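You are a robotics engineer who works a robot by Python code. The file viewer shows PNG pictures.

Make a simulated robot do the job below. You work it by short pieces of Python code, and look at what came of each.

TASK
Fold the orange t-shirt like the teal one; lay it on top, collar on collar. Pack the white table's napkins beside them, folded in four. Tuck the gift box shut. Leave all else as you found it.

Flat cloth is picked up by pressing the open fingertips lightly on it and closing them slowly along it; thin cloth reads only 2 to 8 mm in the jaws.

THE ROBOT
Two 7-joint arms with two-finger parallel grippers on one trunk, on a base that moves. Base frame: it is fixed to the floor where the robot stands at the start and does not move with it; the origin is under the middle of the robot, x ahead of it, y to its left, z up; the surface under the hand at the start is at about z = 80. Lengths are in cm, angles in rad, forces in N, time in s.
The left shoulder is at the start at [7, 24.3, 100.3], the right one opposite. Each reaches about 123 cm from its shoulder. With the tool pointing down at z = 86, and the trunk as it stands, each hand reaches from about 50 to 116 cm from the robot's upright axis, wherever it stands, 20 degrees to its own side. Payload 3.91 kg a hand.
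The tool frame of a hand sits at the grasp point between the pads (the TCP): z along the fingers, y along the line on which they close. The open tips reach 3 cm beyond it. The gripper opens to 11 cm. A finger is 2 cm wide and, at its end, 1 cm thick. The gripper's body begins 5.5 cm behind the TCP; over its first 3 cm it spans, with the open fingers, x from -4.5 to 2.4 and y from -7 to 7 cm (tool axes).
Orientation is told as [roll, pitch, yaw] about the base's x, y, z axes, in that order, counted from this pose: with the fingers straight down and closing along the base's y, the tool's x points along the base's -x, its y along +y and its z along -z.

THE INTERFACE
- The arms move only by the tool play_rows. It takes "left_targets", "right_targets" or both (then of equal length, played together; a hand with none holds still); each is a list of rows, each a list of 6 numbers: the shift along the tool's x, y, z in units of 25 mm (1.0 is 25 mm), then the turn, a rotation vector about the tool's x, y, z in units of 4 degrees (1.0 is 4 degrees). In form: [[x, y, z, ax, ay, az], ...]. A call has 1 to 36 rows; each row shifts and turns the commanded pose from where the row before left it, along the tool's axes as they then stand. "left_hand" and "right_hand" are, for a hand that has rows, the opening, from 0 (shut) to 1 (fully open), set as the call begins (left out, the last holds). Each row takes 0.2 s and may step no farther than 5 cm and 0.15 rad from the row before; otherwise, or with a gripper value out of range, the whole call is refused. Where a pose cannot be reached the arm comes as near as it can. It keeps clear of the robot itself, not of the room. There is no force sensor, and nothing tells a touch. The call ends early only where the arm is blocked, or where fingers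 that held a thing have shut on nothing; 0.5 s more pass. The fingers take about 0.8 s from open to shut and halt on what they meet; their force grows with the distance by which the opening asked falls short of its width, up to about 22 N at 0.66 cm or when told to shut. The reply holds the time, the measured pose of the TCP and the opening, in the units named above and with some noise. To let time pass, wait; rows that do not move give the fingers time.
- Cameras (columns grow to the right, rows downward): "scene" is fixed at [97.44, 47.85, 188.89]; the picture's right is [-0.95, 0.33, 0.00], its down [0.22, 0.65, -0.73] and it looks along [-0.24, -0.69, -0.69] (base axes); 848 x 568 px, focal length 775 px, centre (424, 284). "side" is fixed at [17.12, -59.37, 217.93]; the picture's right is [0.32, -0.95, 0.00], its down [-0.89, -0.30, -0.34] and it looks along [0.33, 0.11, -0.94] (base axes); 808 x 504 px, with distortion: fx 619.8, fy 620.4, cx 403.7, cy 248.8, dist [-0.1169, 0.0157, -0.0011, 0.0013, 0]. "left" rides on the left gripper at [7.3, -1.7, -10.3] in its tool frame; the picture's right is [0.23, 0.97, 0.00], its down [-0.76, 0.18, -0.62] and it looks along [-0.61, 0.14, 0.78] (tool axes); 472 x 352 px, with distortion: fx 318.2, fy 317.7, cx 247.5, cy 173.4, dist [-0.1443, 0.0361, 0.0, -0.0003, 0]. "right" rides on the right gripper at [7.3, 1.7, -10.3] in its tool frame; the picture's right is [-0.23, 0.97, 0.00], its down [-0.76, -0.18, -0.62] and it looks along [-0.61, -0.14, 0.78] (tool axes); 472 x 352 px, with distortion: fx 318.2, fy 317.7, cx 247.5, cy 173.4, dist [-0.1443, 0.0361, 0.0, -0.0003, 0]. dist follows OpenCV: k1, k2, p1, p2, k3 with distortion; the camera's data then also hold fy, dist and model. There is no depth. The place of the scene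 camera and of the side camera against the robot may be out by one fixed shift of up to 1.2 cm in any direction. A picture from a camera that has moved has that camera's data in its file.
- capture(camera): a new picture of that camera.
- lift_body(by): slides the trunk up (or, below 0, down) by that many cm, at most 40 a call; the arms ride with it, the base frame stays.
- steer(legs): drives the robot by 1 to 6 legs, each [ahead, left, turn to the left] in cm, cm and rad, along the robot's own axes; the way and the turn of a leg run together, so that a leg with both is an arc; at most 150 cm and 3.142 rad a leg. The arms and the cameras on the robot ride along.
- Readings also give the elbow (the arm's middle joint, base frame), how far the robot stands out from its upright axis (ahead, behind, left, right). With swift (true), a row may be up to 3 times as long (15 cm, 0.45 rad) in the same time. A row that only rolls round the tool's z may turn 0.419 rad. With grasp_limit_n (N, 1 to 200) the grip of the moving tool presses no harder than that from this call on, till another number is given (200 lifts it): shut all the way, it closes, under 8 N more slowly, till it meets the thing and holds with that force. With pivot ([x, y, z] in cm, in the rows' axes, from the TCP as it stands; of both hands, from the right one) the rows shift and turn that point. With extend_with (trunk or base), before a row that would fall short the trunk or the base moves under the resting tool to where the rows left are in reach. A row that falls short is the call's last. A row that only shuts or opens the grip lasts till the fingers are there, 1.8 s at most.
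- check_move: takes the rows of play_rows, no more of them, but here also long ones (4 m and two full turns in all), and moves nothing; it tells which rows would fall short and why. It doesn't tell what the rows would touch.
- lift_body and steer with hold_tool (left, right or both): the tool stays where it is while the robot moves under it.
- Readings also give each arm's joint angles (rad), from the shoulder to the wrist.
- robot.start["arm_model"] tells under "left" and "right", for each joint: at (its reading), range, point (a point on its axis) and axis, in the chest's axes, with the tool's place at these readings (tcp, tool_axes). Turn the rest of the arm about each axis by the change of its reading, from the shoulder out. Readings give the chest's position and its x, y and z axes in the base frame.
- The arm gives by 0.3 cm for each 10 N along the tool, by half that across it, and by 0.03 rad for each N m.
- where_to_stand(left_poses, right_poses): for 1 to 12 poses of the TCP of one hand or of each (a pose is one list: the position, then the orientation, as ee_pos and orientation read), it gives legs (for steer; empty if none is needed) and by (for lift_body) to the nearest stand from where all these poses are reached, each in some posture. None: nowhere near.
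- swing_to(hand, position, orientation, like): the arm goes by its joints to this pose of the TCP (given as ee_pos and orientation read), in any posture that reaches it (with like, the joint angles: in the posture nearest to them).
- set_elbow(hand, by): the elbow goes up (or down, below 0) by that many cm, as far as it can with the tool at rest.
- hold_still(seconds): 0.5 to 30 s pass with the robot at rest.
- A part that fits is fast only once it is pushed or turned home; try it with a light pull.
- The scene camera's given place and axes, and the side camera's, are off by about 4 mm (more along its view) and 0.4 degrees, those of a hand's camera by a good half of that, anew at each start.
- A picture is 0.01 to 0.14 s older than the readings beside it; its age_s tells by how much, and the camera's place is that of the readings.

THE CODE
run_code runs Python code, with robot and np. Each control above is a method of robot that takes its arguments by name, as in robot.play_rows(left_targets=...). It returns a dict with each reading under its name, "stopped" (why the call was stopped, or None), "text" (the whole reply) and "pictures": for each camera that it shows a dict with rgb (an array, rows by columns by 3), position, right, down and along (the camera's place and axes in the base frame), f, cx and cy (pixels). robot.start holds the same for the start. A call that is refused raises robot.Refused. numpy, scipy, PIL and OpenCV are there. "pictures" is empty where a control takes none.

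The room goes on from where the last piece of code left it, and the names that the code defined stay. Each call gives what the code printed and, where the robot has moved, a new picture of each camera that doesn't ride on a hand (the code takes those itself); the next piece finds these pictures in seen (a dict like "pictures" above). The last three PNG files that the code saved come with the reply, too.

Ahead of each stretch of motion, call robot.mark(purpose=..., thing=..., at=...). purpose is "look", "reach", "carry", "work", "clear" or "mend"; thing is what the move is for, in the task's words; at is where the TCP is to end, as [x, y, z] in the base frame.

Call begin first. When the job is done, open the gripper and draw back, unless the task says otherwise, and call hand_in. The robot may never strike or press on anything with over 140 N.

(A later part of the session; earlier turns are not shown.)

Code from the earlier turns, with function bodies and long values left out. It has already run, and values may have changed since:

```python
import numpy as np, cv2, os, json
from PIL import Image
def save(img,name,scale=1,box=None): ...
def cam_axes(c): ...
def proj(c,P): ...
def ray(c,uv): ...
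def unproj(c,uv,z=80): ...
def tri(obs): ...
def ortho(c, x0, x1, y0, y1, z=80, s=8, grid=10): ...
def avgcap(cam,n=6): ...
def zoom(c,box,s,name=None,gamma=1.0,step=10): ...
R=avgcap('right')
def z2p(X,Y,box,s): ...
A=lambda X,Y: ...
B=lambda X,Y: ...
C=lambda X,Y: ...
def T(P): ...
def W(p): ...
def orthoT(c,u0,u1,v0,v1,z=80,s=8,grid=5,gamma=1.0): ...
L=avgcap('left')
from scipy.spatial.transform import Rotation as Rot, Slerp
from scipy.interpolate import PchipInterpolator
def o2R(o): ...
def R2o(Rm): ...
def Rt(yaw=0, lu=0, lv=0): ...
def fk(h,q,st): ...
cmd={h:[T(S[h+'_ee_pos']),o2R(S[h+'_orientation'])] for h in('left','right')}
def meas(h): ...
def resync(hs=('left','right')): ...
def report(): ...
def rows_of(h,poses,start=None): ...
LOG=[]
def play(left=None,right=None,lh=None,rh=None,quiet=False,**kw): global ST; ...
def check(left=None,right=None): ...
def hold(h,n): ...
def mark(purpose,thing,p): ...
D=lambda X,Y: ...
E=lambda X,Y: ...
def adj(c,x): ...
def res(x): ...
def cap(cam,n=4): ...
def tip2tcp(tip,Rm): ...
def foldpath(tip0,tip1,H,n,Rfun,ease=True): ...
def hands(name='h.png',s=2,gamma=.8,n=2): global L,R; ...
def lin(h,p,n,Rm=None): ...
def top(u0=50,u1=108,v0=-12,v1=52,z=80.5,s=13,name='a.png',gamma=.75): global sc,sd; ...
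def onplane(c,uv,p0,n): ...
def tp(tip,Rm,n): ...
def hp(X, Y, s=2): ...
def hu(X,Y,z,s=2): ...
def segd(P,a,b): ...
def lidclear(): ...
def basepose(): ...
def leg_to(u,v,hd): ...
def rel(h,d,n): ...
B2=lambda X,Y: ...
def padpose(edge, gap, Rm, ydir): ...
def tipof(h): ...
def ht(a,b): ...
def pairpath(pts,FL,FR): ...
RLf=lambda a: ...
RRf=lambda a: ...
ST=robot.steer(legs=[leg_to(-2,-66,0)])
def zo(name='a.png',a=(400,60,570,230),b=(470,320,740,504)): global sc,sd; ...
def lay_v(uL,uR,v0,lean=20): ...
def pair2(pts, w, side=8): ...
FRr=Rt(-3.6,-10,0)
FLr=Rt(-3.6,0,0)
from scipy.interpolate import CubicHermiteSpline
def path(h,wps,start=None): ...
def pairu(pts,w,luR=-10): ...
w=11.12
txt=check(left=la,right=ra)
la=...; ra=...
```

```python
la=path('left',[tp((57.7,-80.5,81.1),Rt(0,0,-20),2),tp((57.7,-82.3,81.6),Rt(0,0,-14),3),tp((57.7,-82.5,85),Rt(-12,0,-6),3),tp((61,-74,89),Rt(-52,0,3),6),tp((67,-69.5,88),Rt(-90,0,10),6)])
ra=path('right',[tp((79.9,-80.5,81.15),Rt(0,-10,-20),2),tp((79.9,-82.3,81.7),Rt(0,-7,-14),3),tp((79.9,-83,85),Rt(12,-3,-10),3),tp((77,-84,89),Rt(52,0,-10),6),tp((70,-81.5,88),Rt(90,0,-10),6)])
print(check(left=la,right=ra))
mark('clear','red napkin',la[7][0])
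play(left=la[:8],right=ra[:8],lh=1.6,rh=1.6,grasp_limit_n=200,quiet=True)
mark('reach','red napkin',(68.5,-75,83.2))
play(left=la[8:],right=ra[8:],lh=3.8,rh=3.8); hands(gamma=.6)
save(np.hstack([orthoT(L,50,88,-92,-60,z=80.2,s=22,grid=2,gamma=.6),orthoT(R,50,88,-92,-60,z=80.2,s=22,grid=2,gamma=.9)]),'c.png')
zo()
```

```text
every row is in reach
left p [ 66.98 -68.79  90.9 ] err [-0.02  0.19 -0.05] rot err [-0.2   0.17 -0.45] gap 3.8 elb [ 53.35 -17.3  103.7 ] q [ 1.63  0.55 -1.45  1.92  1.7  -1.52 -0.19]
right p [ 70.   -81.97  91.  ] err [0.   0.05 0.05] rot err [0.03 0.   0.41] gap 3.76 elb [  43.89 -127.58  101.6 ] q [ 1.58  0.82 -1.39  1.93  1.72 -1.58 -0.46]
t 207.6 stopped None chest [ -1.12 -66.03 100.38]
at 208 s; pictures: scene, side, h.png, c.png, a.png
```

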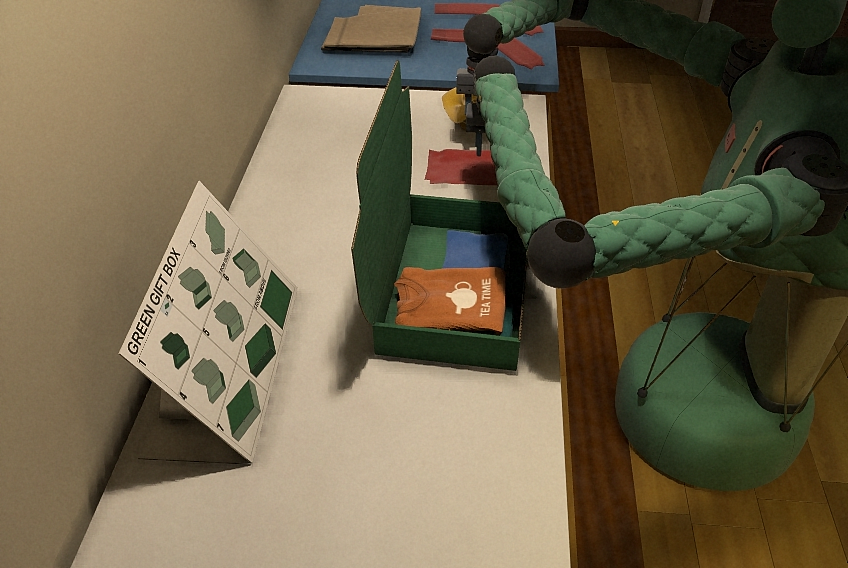

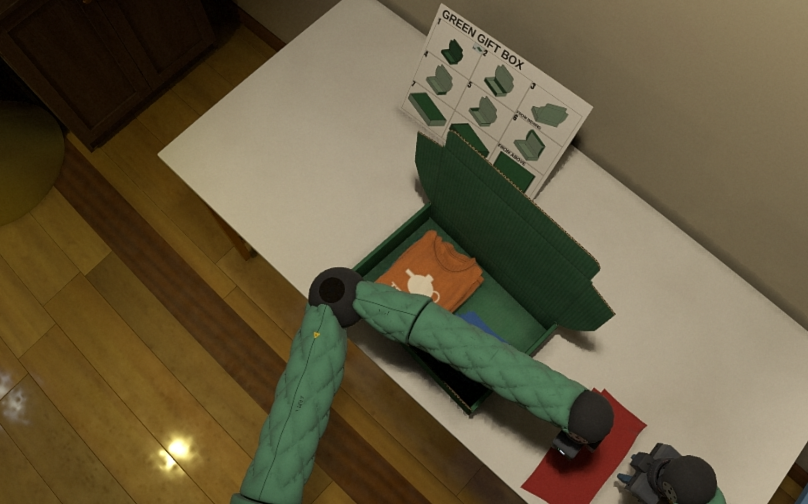

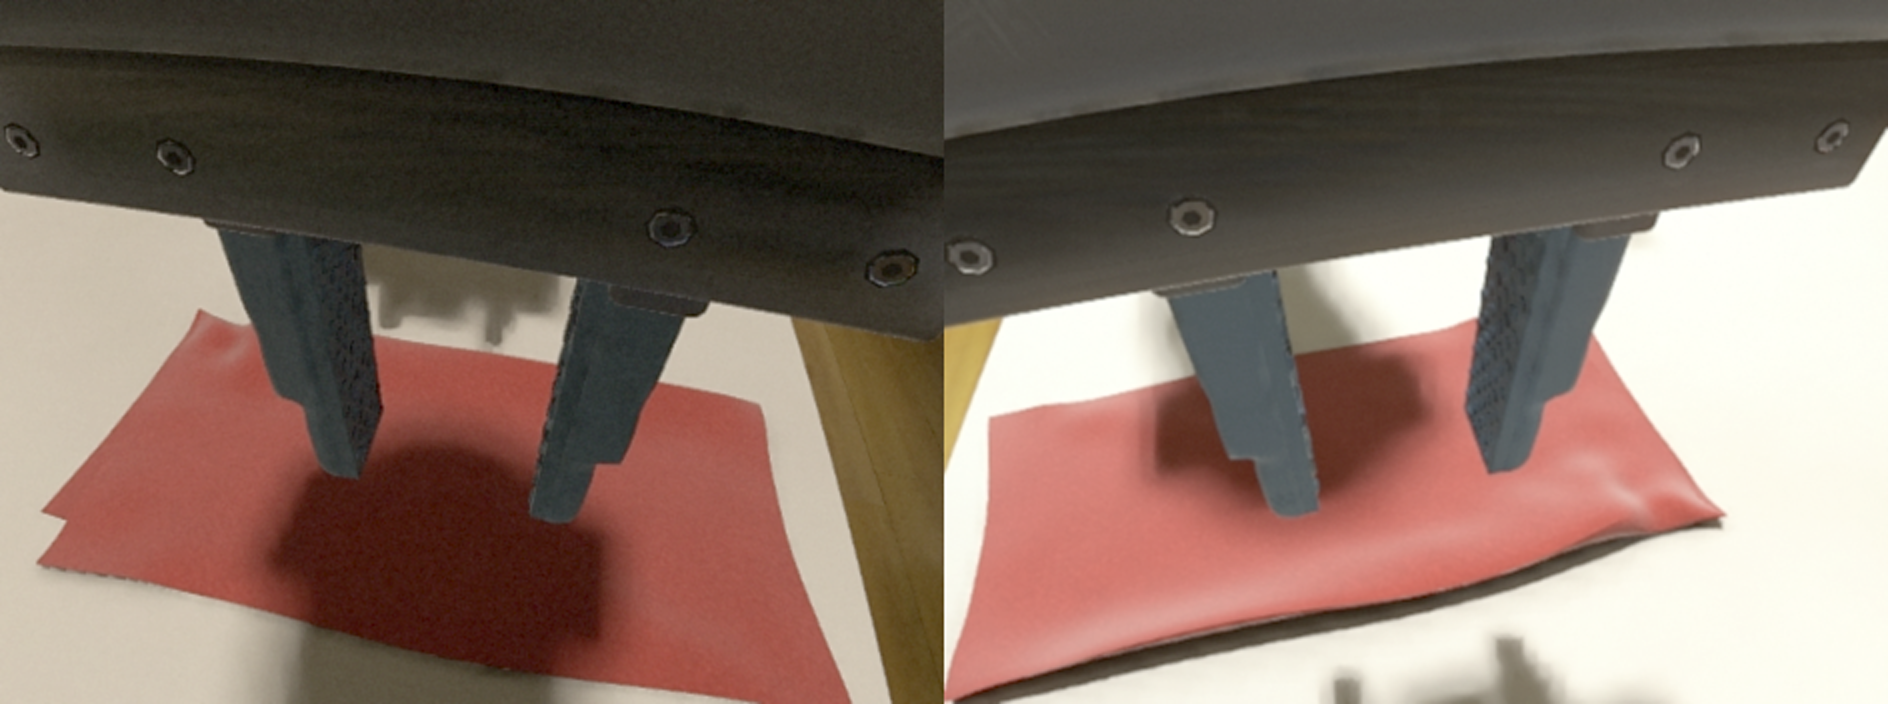

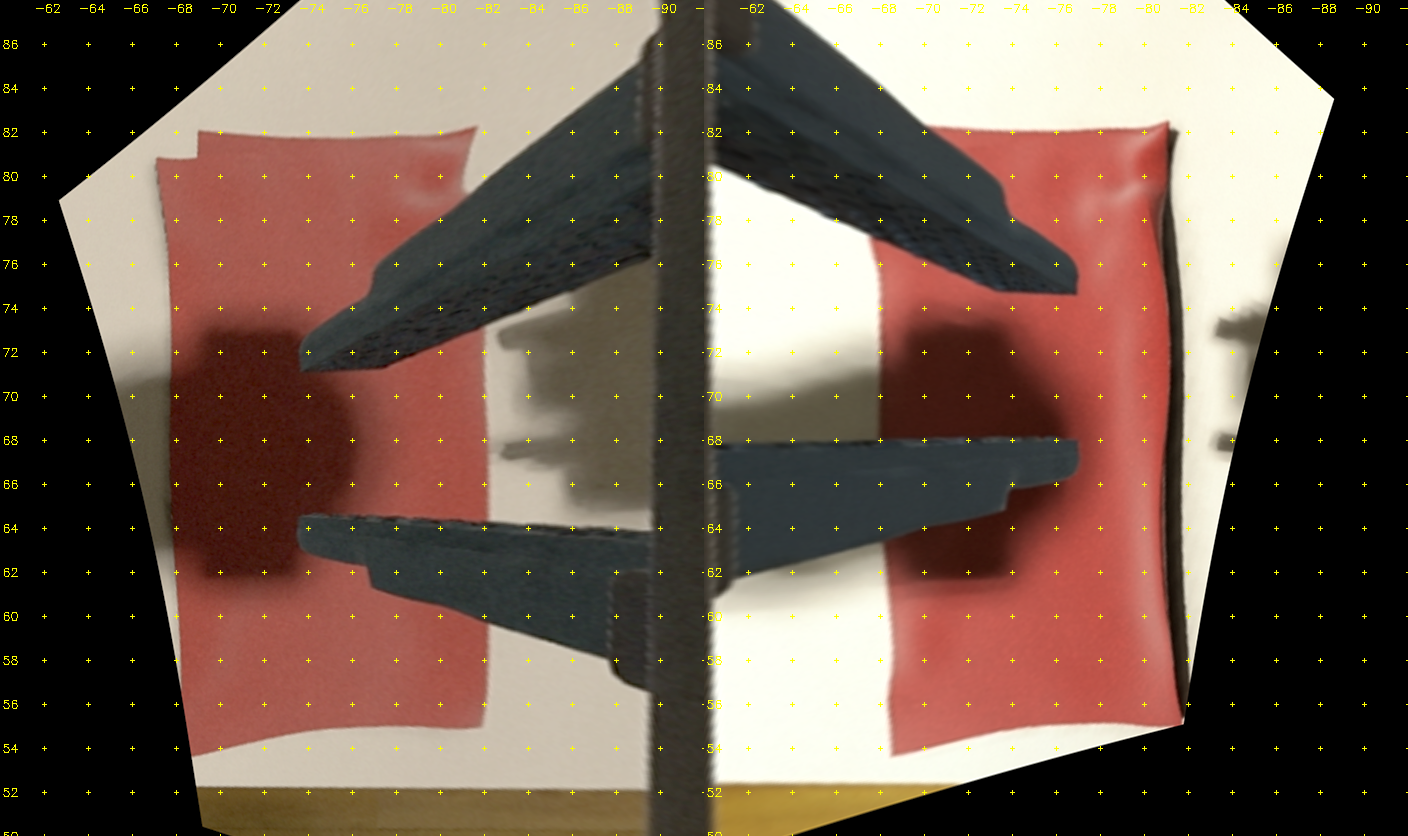

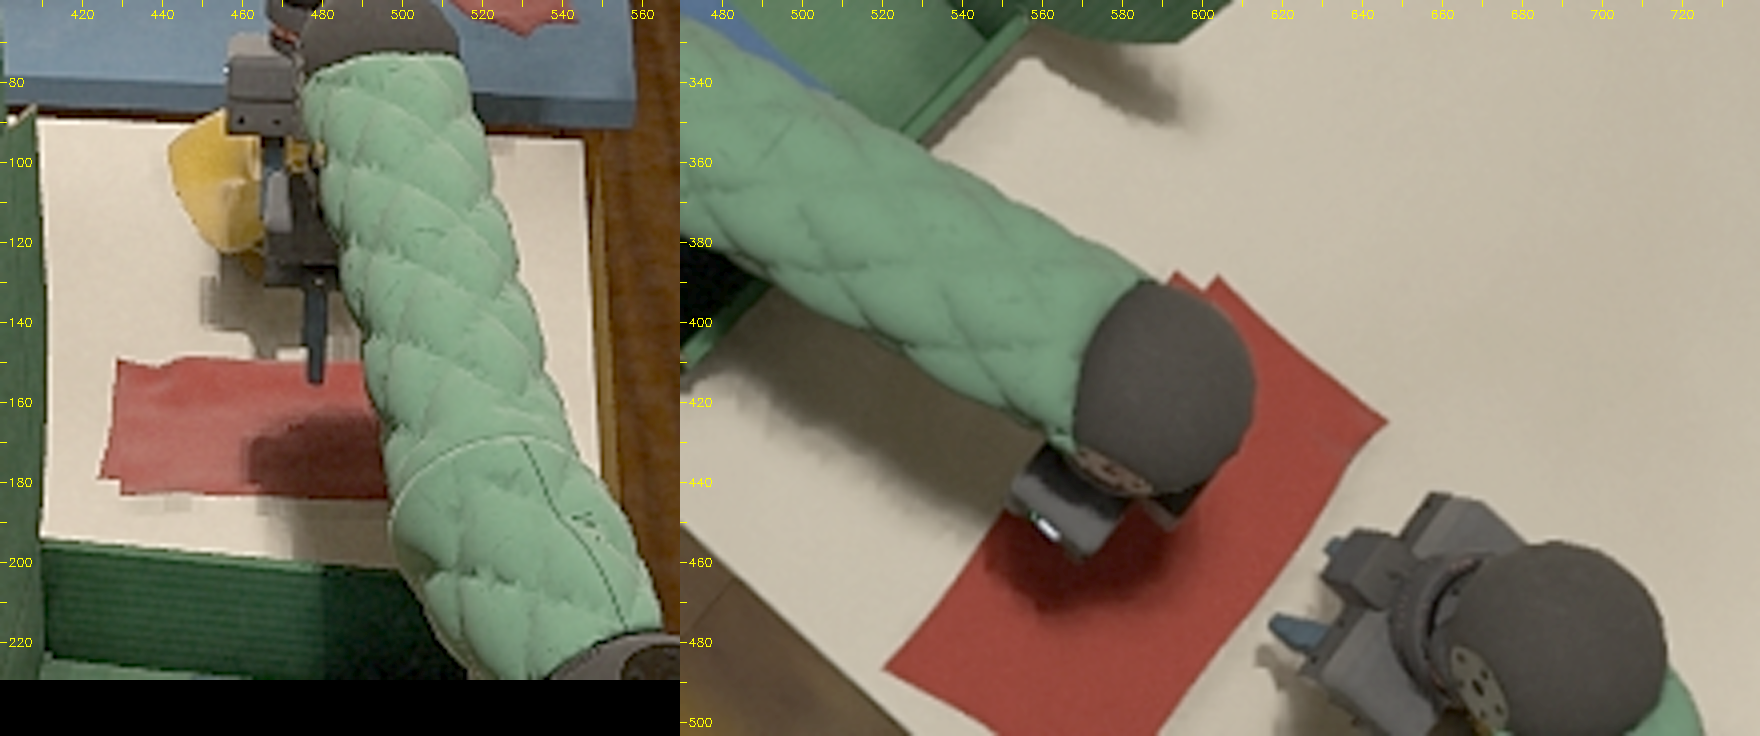

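```python
NL=Rt(-87.5,0,8); NR=Rt(92.5,0,-8)
la=path('left',[tp((68.0,-70.6,83),NL,4),tp((68.0,-70.75,80.9),NL,2),tp((68.0,-70.75,80.1),NL,2)])
ra=path('right',[tp((68.5,-79.9,83),NR,4),tp((68.5,-79.8,80.9),NR,2),tp((68.5,-79.8,80.0),NR,2)])
txt=check(left=la,right=ra); print(txt)
if txt.startswith('every'):
    play(left=la,right=ra)
    play(left=hold('left',13),right=hold('right',13),lh=0,rh=0,grasp_limit_n=7); hands(gamma=.6)
    tL,tR=tipof('left'),tipof('right')
    mark('carry','red napkin',(67,-42,85))
    d=np.array([0,0,6.])
    play(left=hold('left',2)+path('left',[tp(tL+d,NL,5)]),right=hold('right',2)+path('right',[tp(tR+d,NR,5)]),lh=0,rh=0,grasp_limit_n=20); hands('h2.png',gamma=.6)
```

```text
every row is in reach
left p [ 67.91 -70.2   83.25] err [-0.09  0.14  0.18] rot err [-0.2   0.04 -0.43] gap 3.8 elb [ 54.21 -18.99 100.4 ] q [ 1.57  0.51 -1.52  1.89  1.6  -1.48 -0.15]
right p [ 68.5  -80.17  83.25] err [0.   0.05 0.28] rot err [-0.09  0.06  0.3 ] gap 3.76 elb [  44.45 -126.89   98.6 ] q [ 1.51  0.8  -1.45  1.98  1.61 -1.53 -0.45]
t 209.5 stopped None chest [ -1.2  -66.04 100.43]
left p [ 67.92 -70.18  83.24] err [-0.08  0.15  0.17] rot err [ 0.09 -0.06 -0.3 ] gap 0.23 elb [ 54.25 -19.08 100.4 ] q [ 1.57  0.51 -1.52  1.89  1.6  -1.48 -0.15]
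right p [ 68.54 -80.11  83.24] err [0.04 0.11 0.27] rot err [-0.31 -0.06  0.34] gap 0.43 elb [  44.64 -126.81   98.6 ] q [ 1.51  0.8  -1.45  1.98  1.61 -1.53 -0.45]
t 215.0 stopped None chest [ -1.22 -66.05 100.41]
left p [ 67.91 -70.25  89.09] err [-0.09  0.08  0.02] rot err [-0.03 -0.07 -0.3 ] gap 0.23 elb [ 54.24 -19.31 103.7 ] q [ 1.63  0.5  -1.49  1.88  1.68 -1.52 -0.14]
right p [ 68.53 -80.2   89.07] err [0.03 0.02 0.1 ] rot err [-0.08 -0.05  0.34] gap 0.2 elb [  44.69 -126.68  101.4 ] q [ 1.58  0.8  -1.42  1.97  1.68 -1.58 -0.45]
t 216.9 stopped None chest [ -1.14 -66.06 100.27]
at 217 s; pictures: scene, side, h.png, h2.png
```

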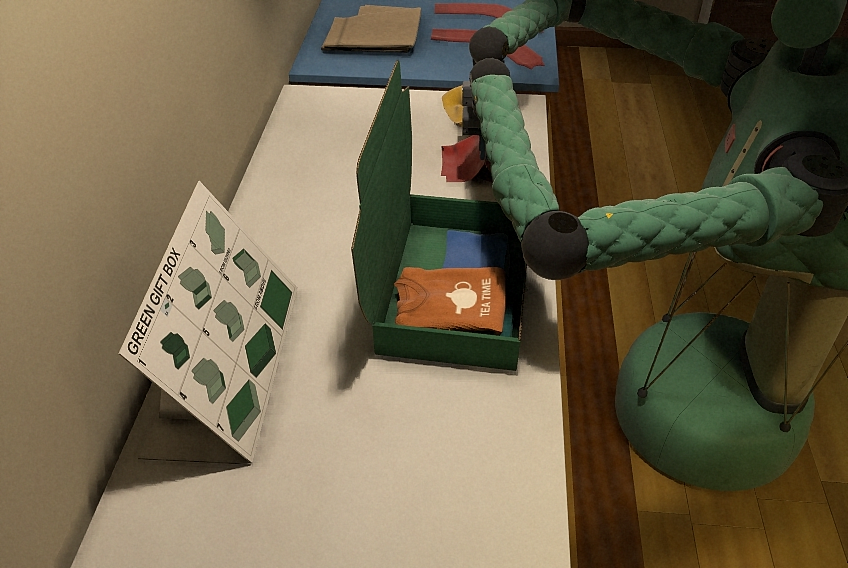

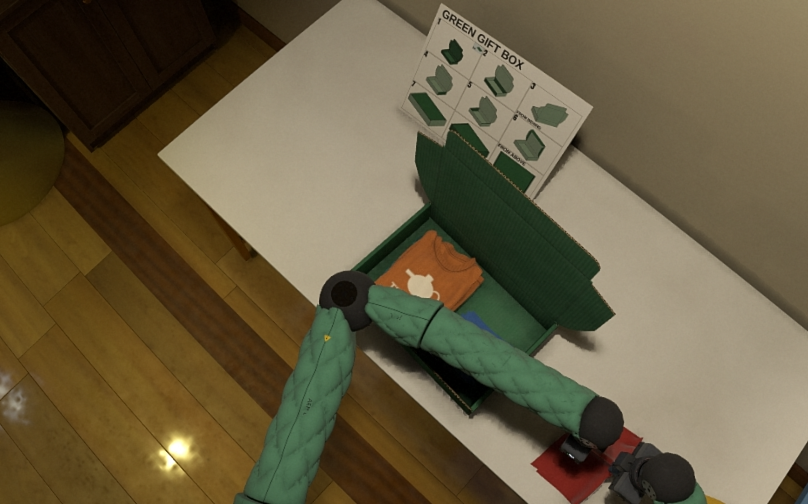

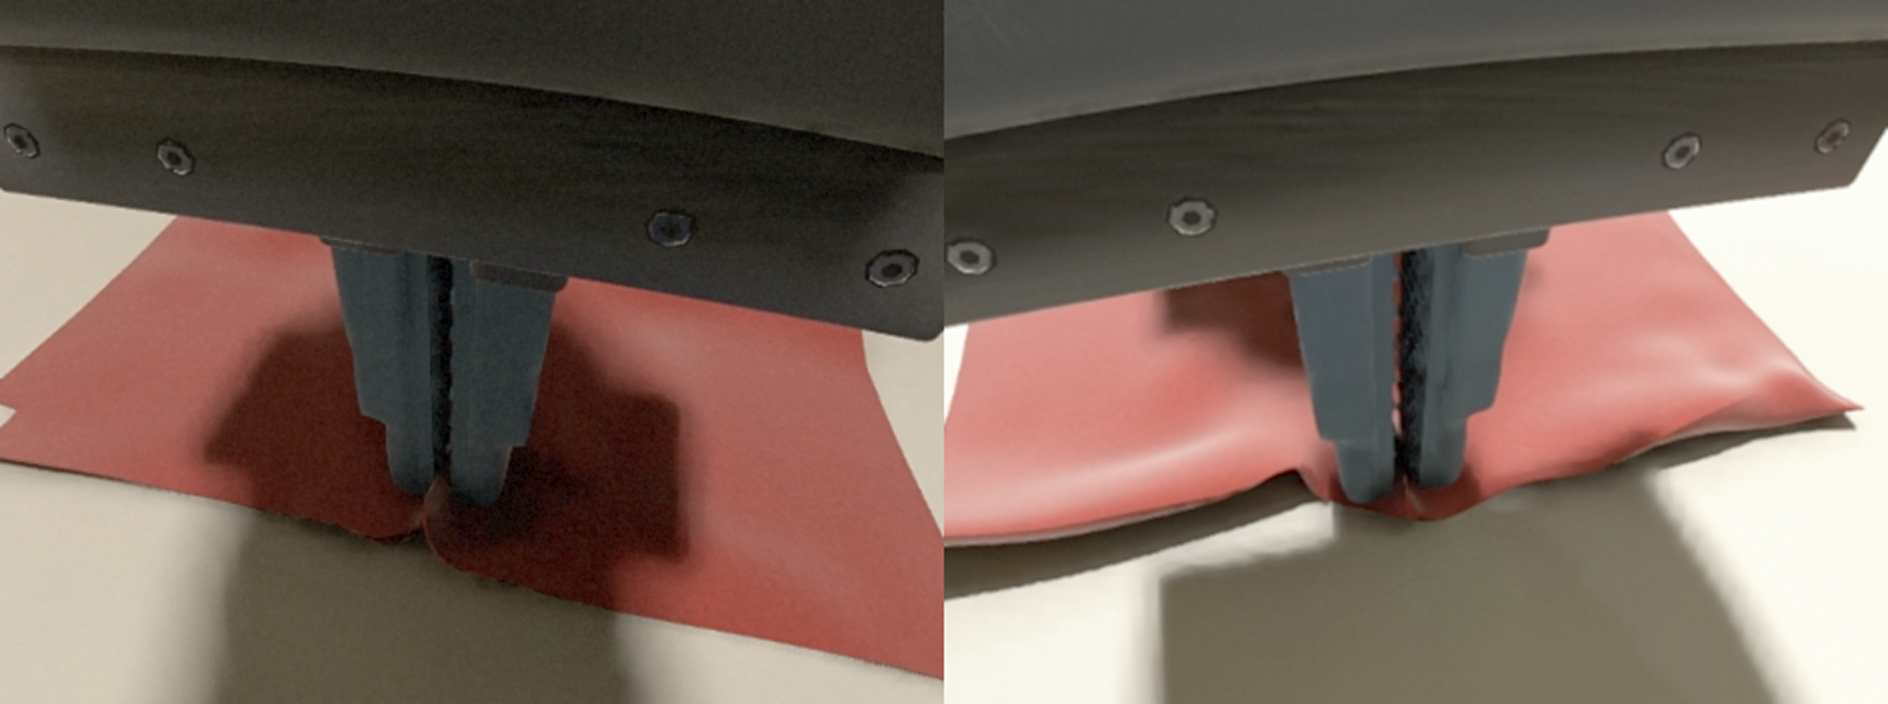

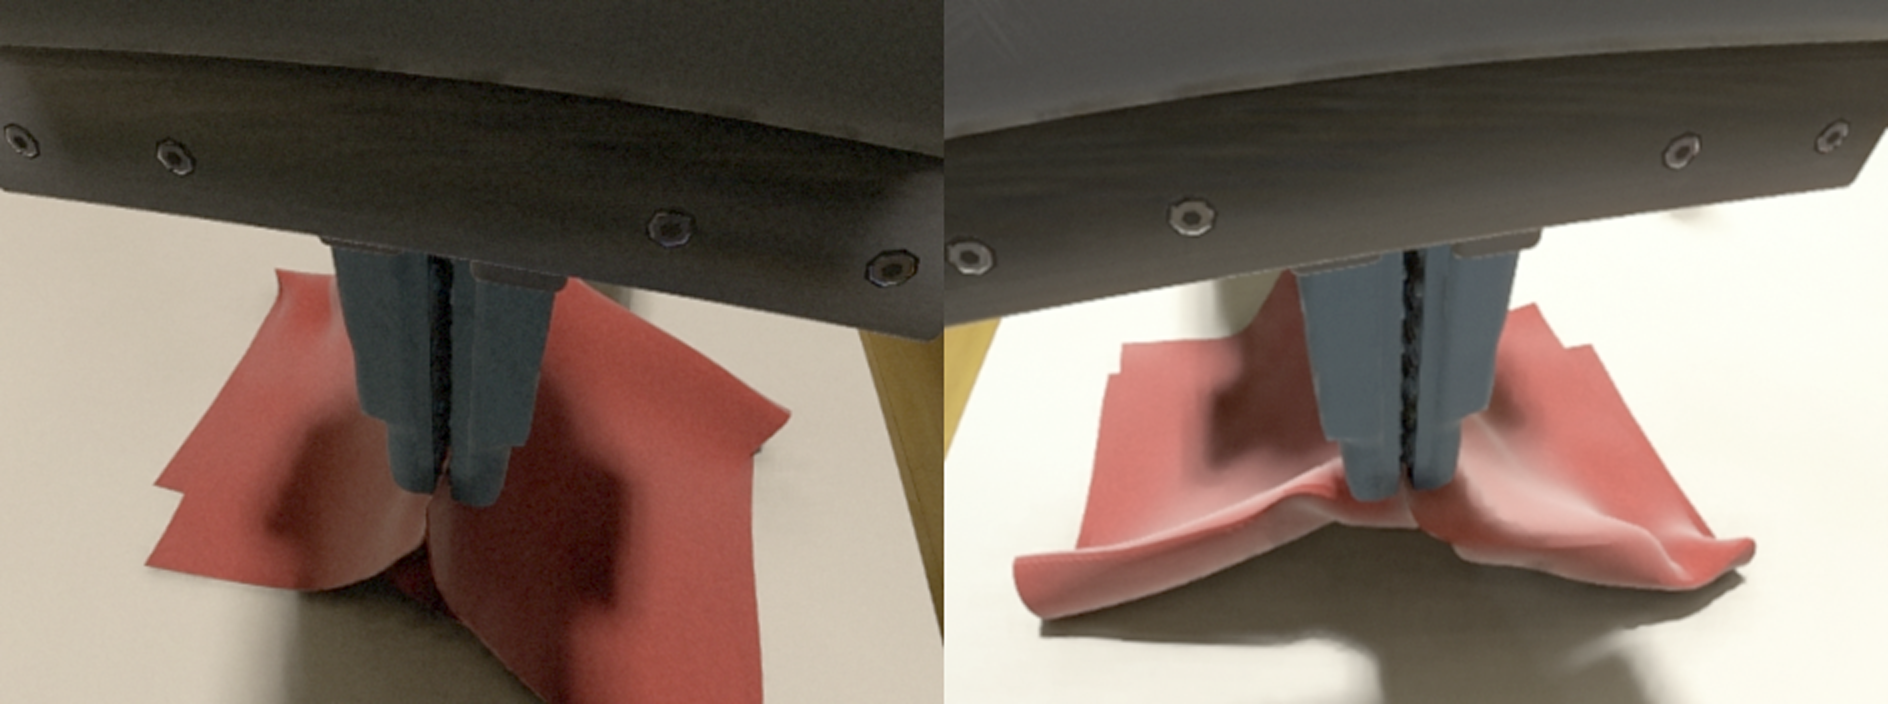

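```python
report()
hands('h.png',2,1.0)
sc=cap('scene',4); sd=cap('side',4)
```

```text
left p [ 67.91 -70.25  89.09] err [-0.09  0.08  0.02] rot err [-0.03 -0.07 -0.3 ] gap 0.23 elb [ 54.24 -19.31 103.7 ] q [ 1.63  0.5  -1.49  1.88  1.68 -1.52 -0.14]
right p [ 68.53 -80.2   89.07] err [0.03 0.02 0.1 ] rot err [-0.08 -0.05  0.34] gap 0.2 elb [  44.69 -126.68  101.4 ] q [ 1.58  0.8  -1.42  1.97  1.68 -1.58 -0.45]
t 216.9 stopped None chest [ -1.14 -66.06 100.27]
at 217 s; pictures: h.png
```

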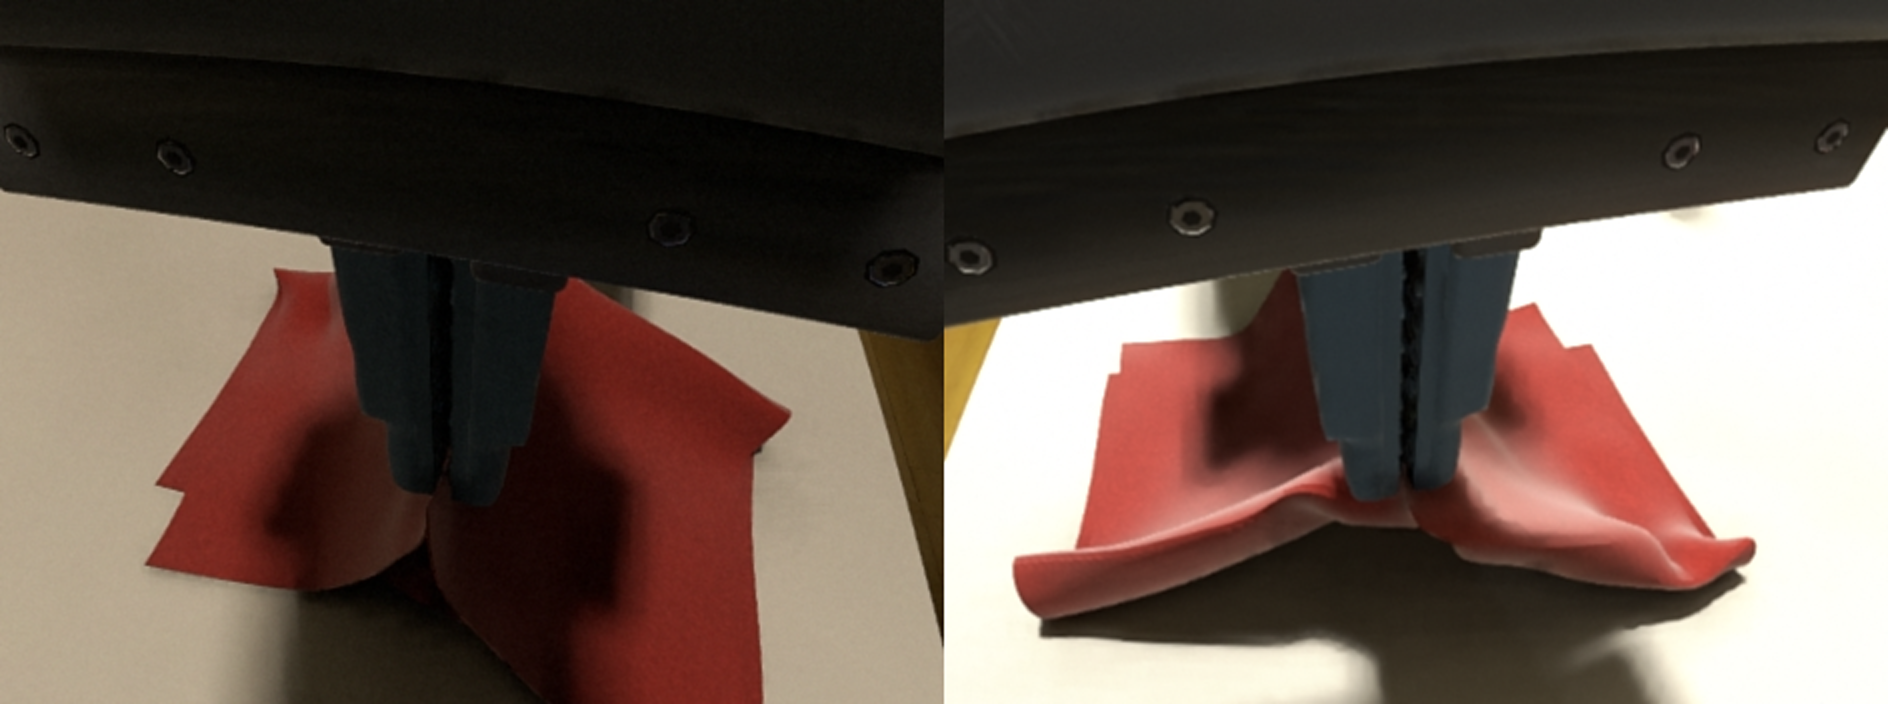

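```python
report()
sc=cap('scene',4); sd=cap('side',4)
Image.fromarray(sc['rgb']).save('sc.png')
print(proj(sc,W(np.array([68,-75,83.]))),proj(sd,W(np.array([68,-75,83.]))))
x,y=proj(sc,W(np.array([68,-80,83.]))).astype(int)
zoom(sc,(x-110,max(y-80,0),x+110,y+90),5,'a.png',.7)
hands('h.png',2,.55,4)
```

```text
left p [ 67.91 -70.25  89.09] err [-0.09  0.08  0.02] rot err [-0.03 -0.07 -0.3 ] gap 0.23 elb [ 54.24 -19.31 103.7 ] q [ 1.63  0.5  -1.49  1.88  1.68 -1.52 -0.14]
right p [ 68.53 -80.2   89.07] err [0.03 0.02 0.1 ] rot err [-0.08 -0.05  0.34] gap 0.2 elb [  44.69 -126.68  101.4 ] q [ 1.58  0.8  -1.42  1.97  1.68 -1.58 -0.45]
t 216.9 stopped None chest [ -1.14 -66.06 100.27]
[485.02 158.2 ] [589.12 454.79]
at 217 s; pictures: sc.png, a.png, h.png
```

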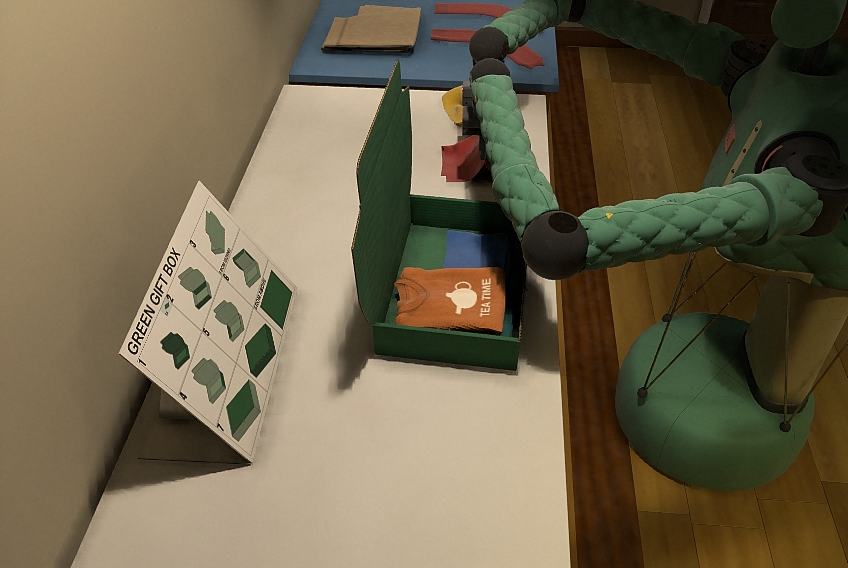

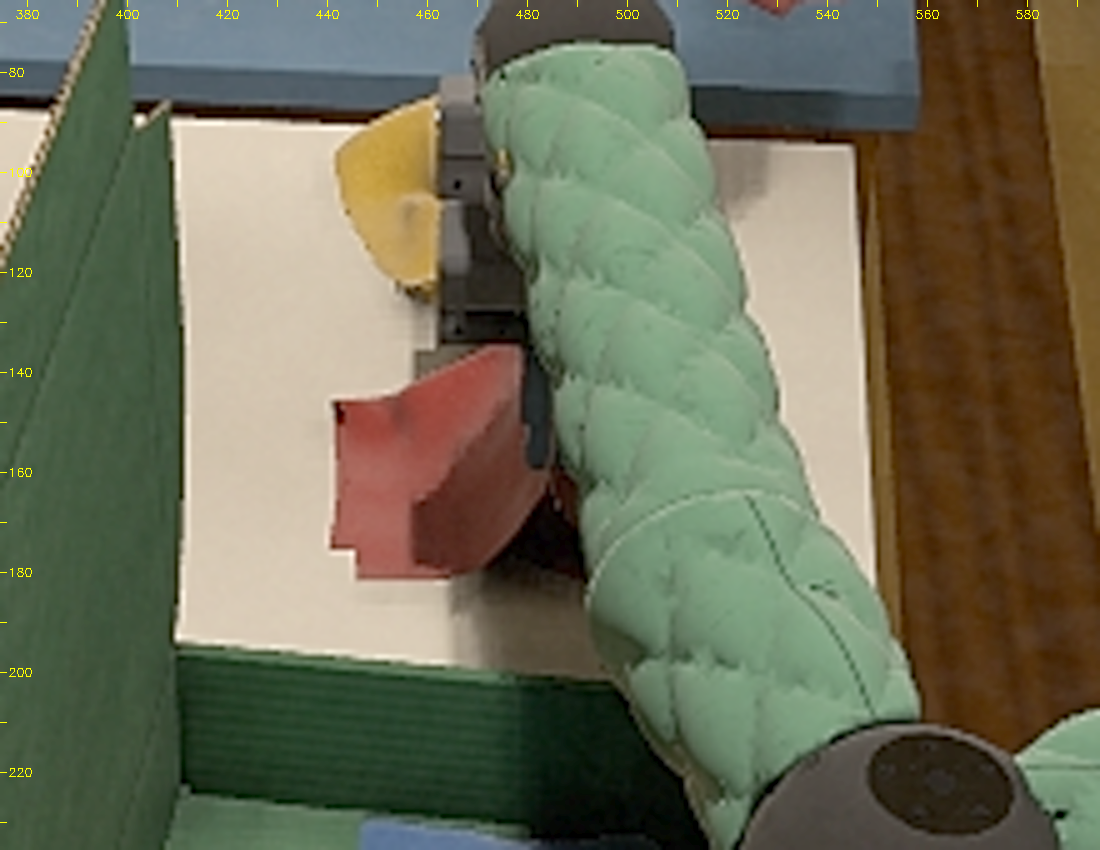

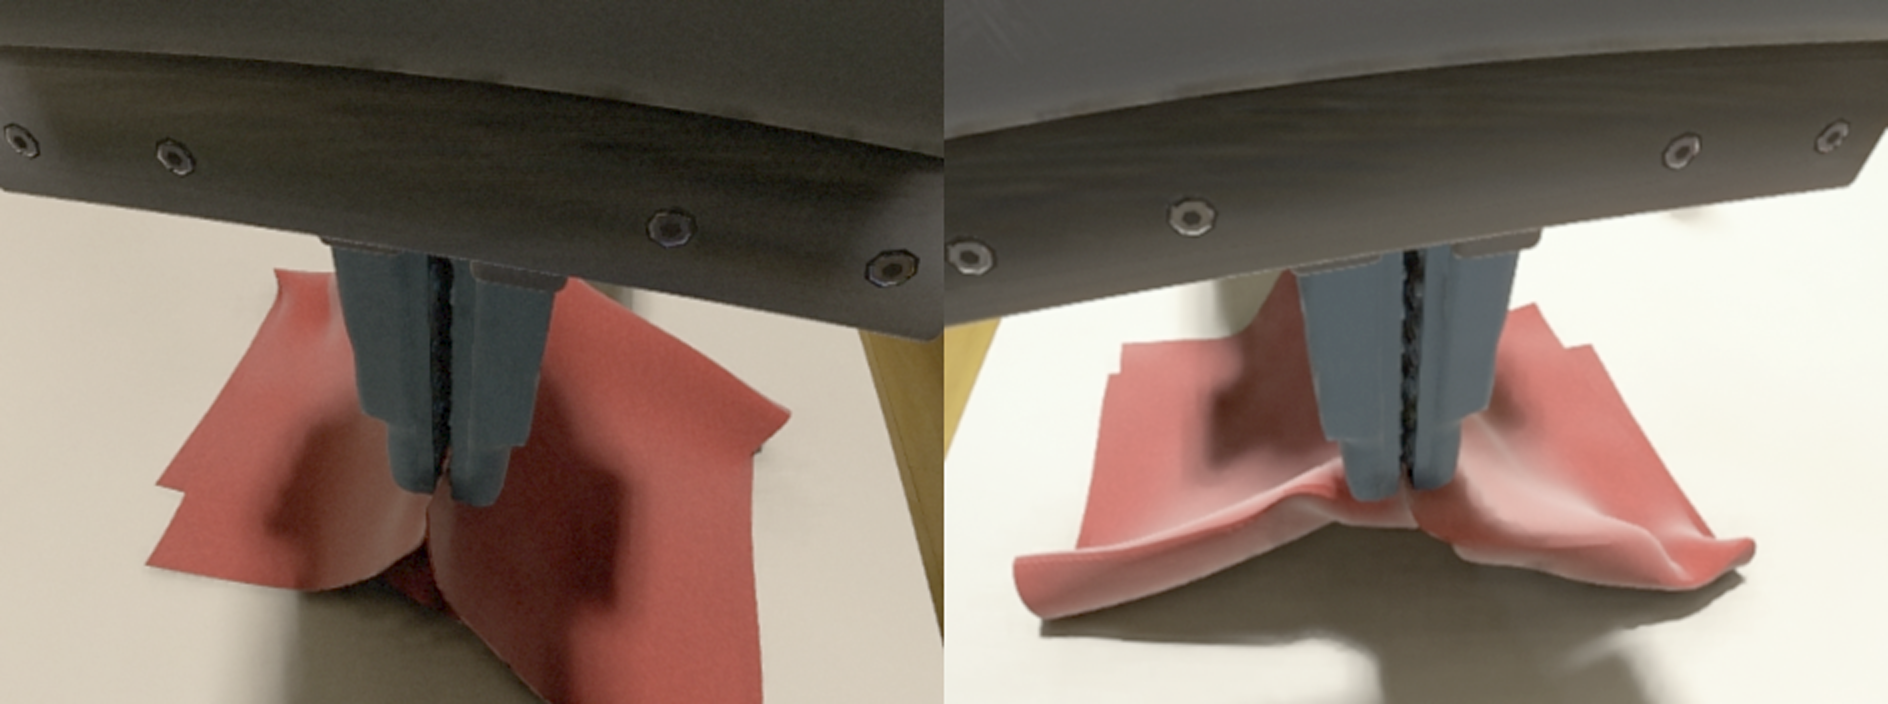

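```python
print('far lower corner',hu(157,486,80.1),'far top corner',hu(147,565,80.2),'cross',hu(183,491,80.15))
print('R view: near top',hu(1122,344,80.2),'near lower',hu(1108,375,80.1),'far top',hu(1535,304,80.2),'far lower',hu(1591,345,80.1))
print('tri far lower',ht((157,486),(1591,345)),'far top',ht((147,565),(1535,304)))
print('crease near',ht((790,412),(1015,560)),'crease far',ht((275,270),(1752,540)))
print(tL,tR,tipof('left'),tipof('right'))
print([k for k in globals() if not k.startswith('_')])
print(LOG[-2][:600]); print(LOG[-1][:600])
```

```text
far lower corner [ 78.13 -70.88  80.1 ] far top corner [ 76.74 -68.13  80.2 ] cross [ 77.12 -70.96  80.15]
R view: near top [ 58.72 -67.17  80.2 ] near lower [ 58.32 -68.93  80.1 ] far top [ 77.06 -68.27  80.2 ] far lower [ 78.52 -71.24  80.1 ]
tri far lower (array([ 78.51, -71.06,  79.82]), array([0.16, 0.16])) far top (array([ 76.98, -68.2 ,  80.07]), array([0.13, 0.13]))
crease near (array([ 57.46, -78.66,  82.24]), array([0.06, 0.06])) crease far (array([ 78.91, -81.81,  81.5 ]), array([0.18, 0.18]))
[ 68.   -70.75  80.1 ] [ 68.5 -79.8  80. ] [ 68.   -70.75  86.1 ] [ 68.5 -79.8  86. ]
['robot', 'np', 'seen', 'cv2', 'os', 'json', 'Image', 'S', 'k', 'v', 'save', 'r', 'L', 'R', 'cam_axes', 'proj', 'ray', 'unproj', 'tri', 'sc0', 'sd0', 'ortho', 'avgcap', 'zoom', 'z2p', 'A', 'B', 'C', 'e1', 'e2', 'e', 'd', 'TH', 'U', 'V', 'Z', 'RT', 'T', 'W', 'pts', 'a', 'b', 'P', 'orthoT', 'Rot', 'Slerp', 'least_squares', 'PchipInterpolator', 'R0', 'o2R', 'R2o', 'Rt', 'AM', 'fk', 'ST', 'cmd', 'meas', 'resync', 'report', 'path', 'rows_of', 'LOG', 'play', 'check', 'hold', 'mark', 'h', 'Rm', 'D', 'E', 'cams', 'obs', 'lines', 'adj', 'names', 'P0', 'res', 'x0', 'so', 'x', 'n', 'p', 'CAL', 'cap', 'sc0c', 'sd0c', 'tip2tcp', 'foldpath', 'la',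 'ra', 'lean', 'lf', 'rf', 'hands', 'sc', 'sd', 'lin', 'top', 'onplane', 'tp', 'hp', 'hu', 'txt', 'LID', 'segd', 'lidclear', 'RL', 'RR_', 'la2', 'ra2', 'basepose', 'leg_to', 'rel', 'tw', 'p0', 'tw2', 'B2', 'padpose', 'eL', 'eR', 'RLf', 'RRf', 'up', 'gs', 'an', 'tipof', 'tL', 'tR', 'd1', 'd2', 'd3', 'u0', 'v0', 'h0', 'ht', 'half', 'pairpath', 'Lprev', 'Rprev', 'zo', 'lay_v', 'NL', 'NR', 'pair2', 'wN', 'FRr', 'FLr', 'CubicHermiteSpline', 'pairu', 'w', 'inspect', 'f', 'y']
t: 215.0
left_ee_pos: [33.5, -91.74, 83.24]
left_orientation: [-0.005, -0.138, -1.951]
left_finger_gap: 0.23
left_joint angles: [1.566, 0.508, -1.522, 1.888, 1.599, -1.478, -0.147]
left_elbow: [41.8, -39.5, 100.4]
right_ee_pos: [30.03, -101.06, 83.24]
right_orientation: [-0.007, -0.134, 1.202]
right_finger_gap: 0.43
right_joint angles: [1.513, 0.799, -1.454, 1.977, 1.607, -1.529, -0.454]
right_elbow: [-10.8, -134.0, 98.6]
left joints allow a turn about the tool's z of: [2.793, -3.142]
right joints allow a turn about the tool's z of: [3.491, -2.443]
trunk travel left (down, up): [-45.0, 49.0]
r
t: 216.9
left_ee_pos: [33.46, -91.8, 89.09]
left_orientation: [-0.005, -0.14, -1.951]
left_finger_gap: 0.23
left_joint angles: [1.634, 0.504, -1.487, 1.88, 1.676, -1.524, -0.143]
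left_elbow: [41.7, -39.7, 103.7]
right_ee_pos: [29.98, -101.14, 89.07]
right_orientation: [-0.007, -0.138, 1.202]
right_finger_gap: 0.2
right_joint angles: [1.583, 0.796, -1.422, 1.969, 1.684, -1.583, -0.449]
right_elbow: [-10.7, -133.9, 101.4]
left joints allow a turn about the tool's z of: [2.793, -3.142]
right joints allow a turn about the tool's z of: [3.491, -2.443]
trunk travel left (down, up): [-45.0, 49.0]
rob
at 217 s; pictures: none, as the robot has not moved
```

```python
L=cap('left',10); R=cap('right',6); sc=cap('scene',10)
im=L['rgb'][::-1,::-1][200:352,130:330].astype(float)
im=cv2.resize((255*np.clip(im/110,0,1)**.6).astype(np.uint8),None,fx=5,fy=5,interpolation=cv2.INTER_CUBIC)
save(im,'a.png')
zoom(sc,(435,125,505,195),12,'b.png',.45)
for p in [(68,-69,80),(68,-70,80),(68,-71,80),(68,-70,82),(68,-70,84),(68,-68.3,85)]:
    uv=proj(L,W(np.array(p,float))); print(p,((471-uv[0]-130+.5)*5).round(),((351-uv[1]-200+.5)*5).round(),proj(sc,W(np.array(p,float))))
```

```text
(68, -69, 80) 411.0 561.0 [483.68 182.95]
(68, -70, 80) 434.0 485.0 [483.8 180.5]
(68, -71, 80) 456.0 413.0 [483.91 178.07]
(68, -70, 82) 438.0 406.0 [484.22 173.6 ]
(68, -70, 84) 442.0 312.0 [484.66 166.59]
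(68, -68.3, 85) 393.0 410.0 [484.68 167.18]
at 217 s; pictures: a.png, b.png
```

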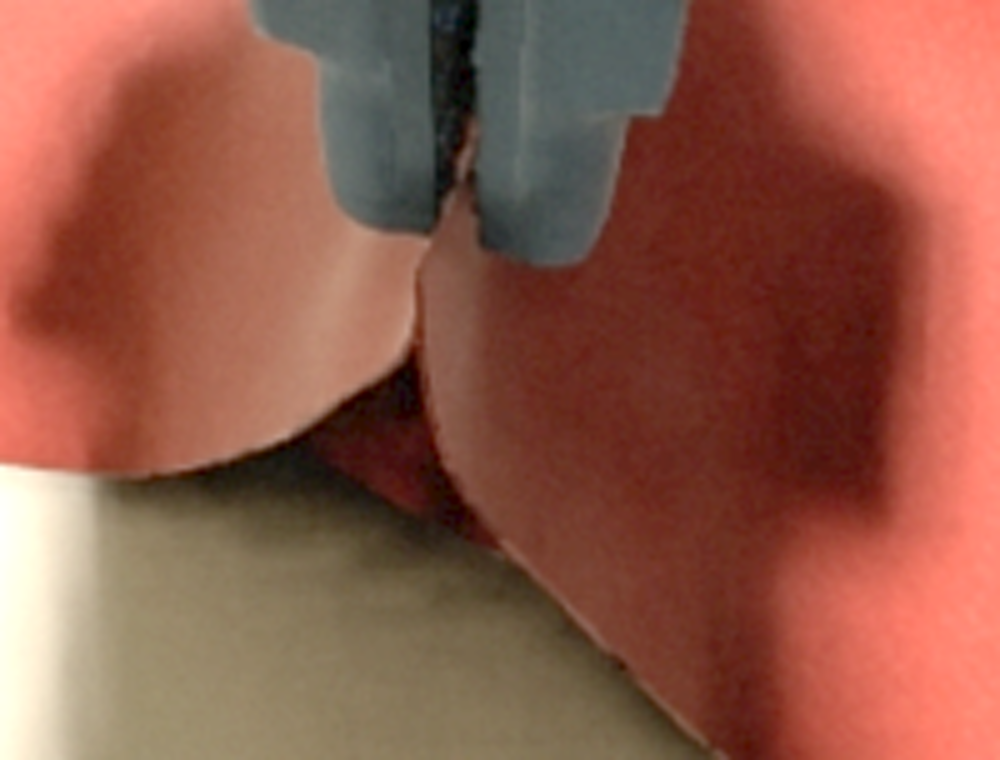

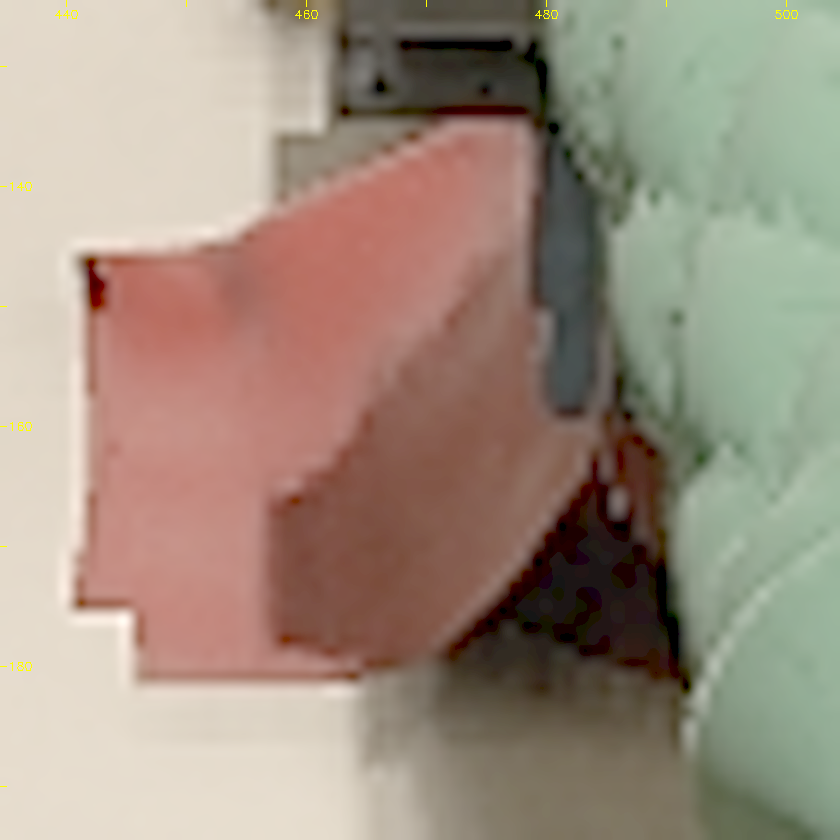

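```python
mark('mend','red napkin',(68,-70.75,83.2))
l=path('left',[tp(tL+[0,0,2.0],NL,3),tp(tL+[0,0,.25],NL,3)]); r_=path('right',[tp(tR+[0,0,2.0],NR,3),tp(tR+[0,0,.3],NR,3)])
play(l,r_)
hands('h.png',2,.7)
```

```text
left p [ 67.92 -70.24  83.39] err [-0.08  0.1   0.07] rot err [-0.03 -0.07 -0.3 ] gap 0.23 elb [ 54.25 -19.08 100.8 ] q [ 1.58  0.51 -1.53  1.89  1.61 -1.47 -0.14]
right p [ 68.49 -80.18  83.37] err [-0.01  0.03  0.1 ] rot err [-0.08 -0.05  0.34] gap 0.2 elb [  44.49 -126.98   98.9 ] q [ 1.52  0.8  -1.46  1.98  1.61 -1.52 -0.45]
t 218.8 stopped None chest [ -1.15 -66.05 100.38]
at 219 s; pictures: scene, side, h.png
```

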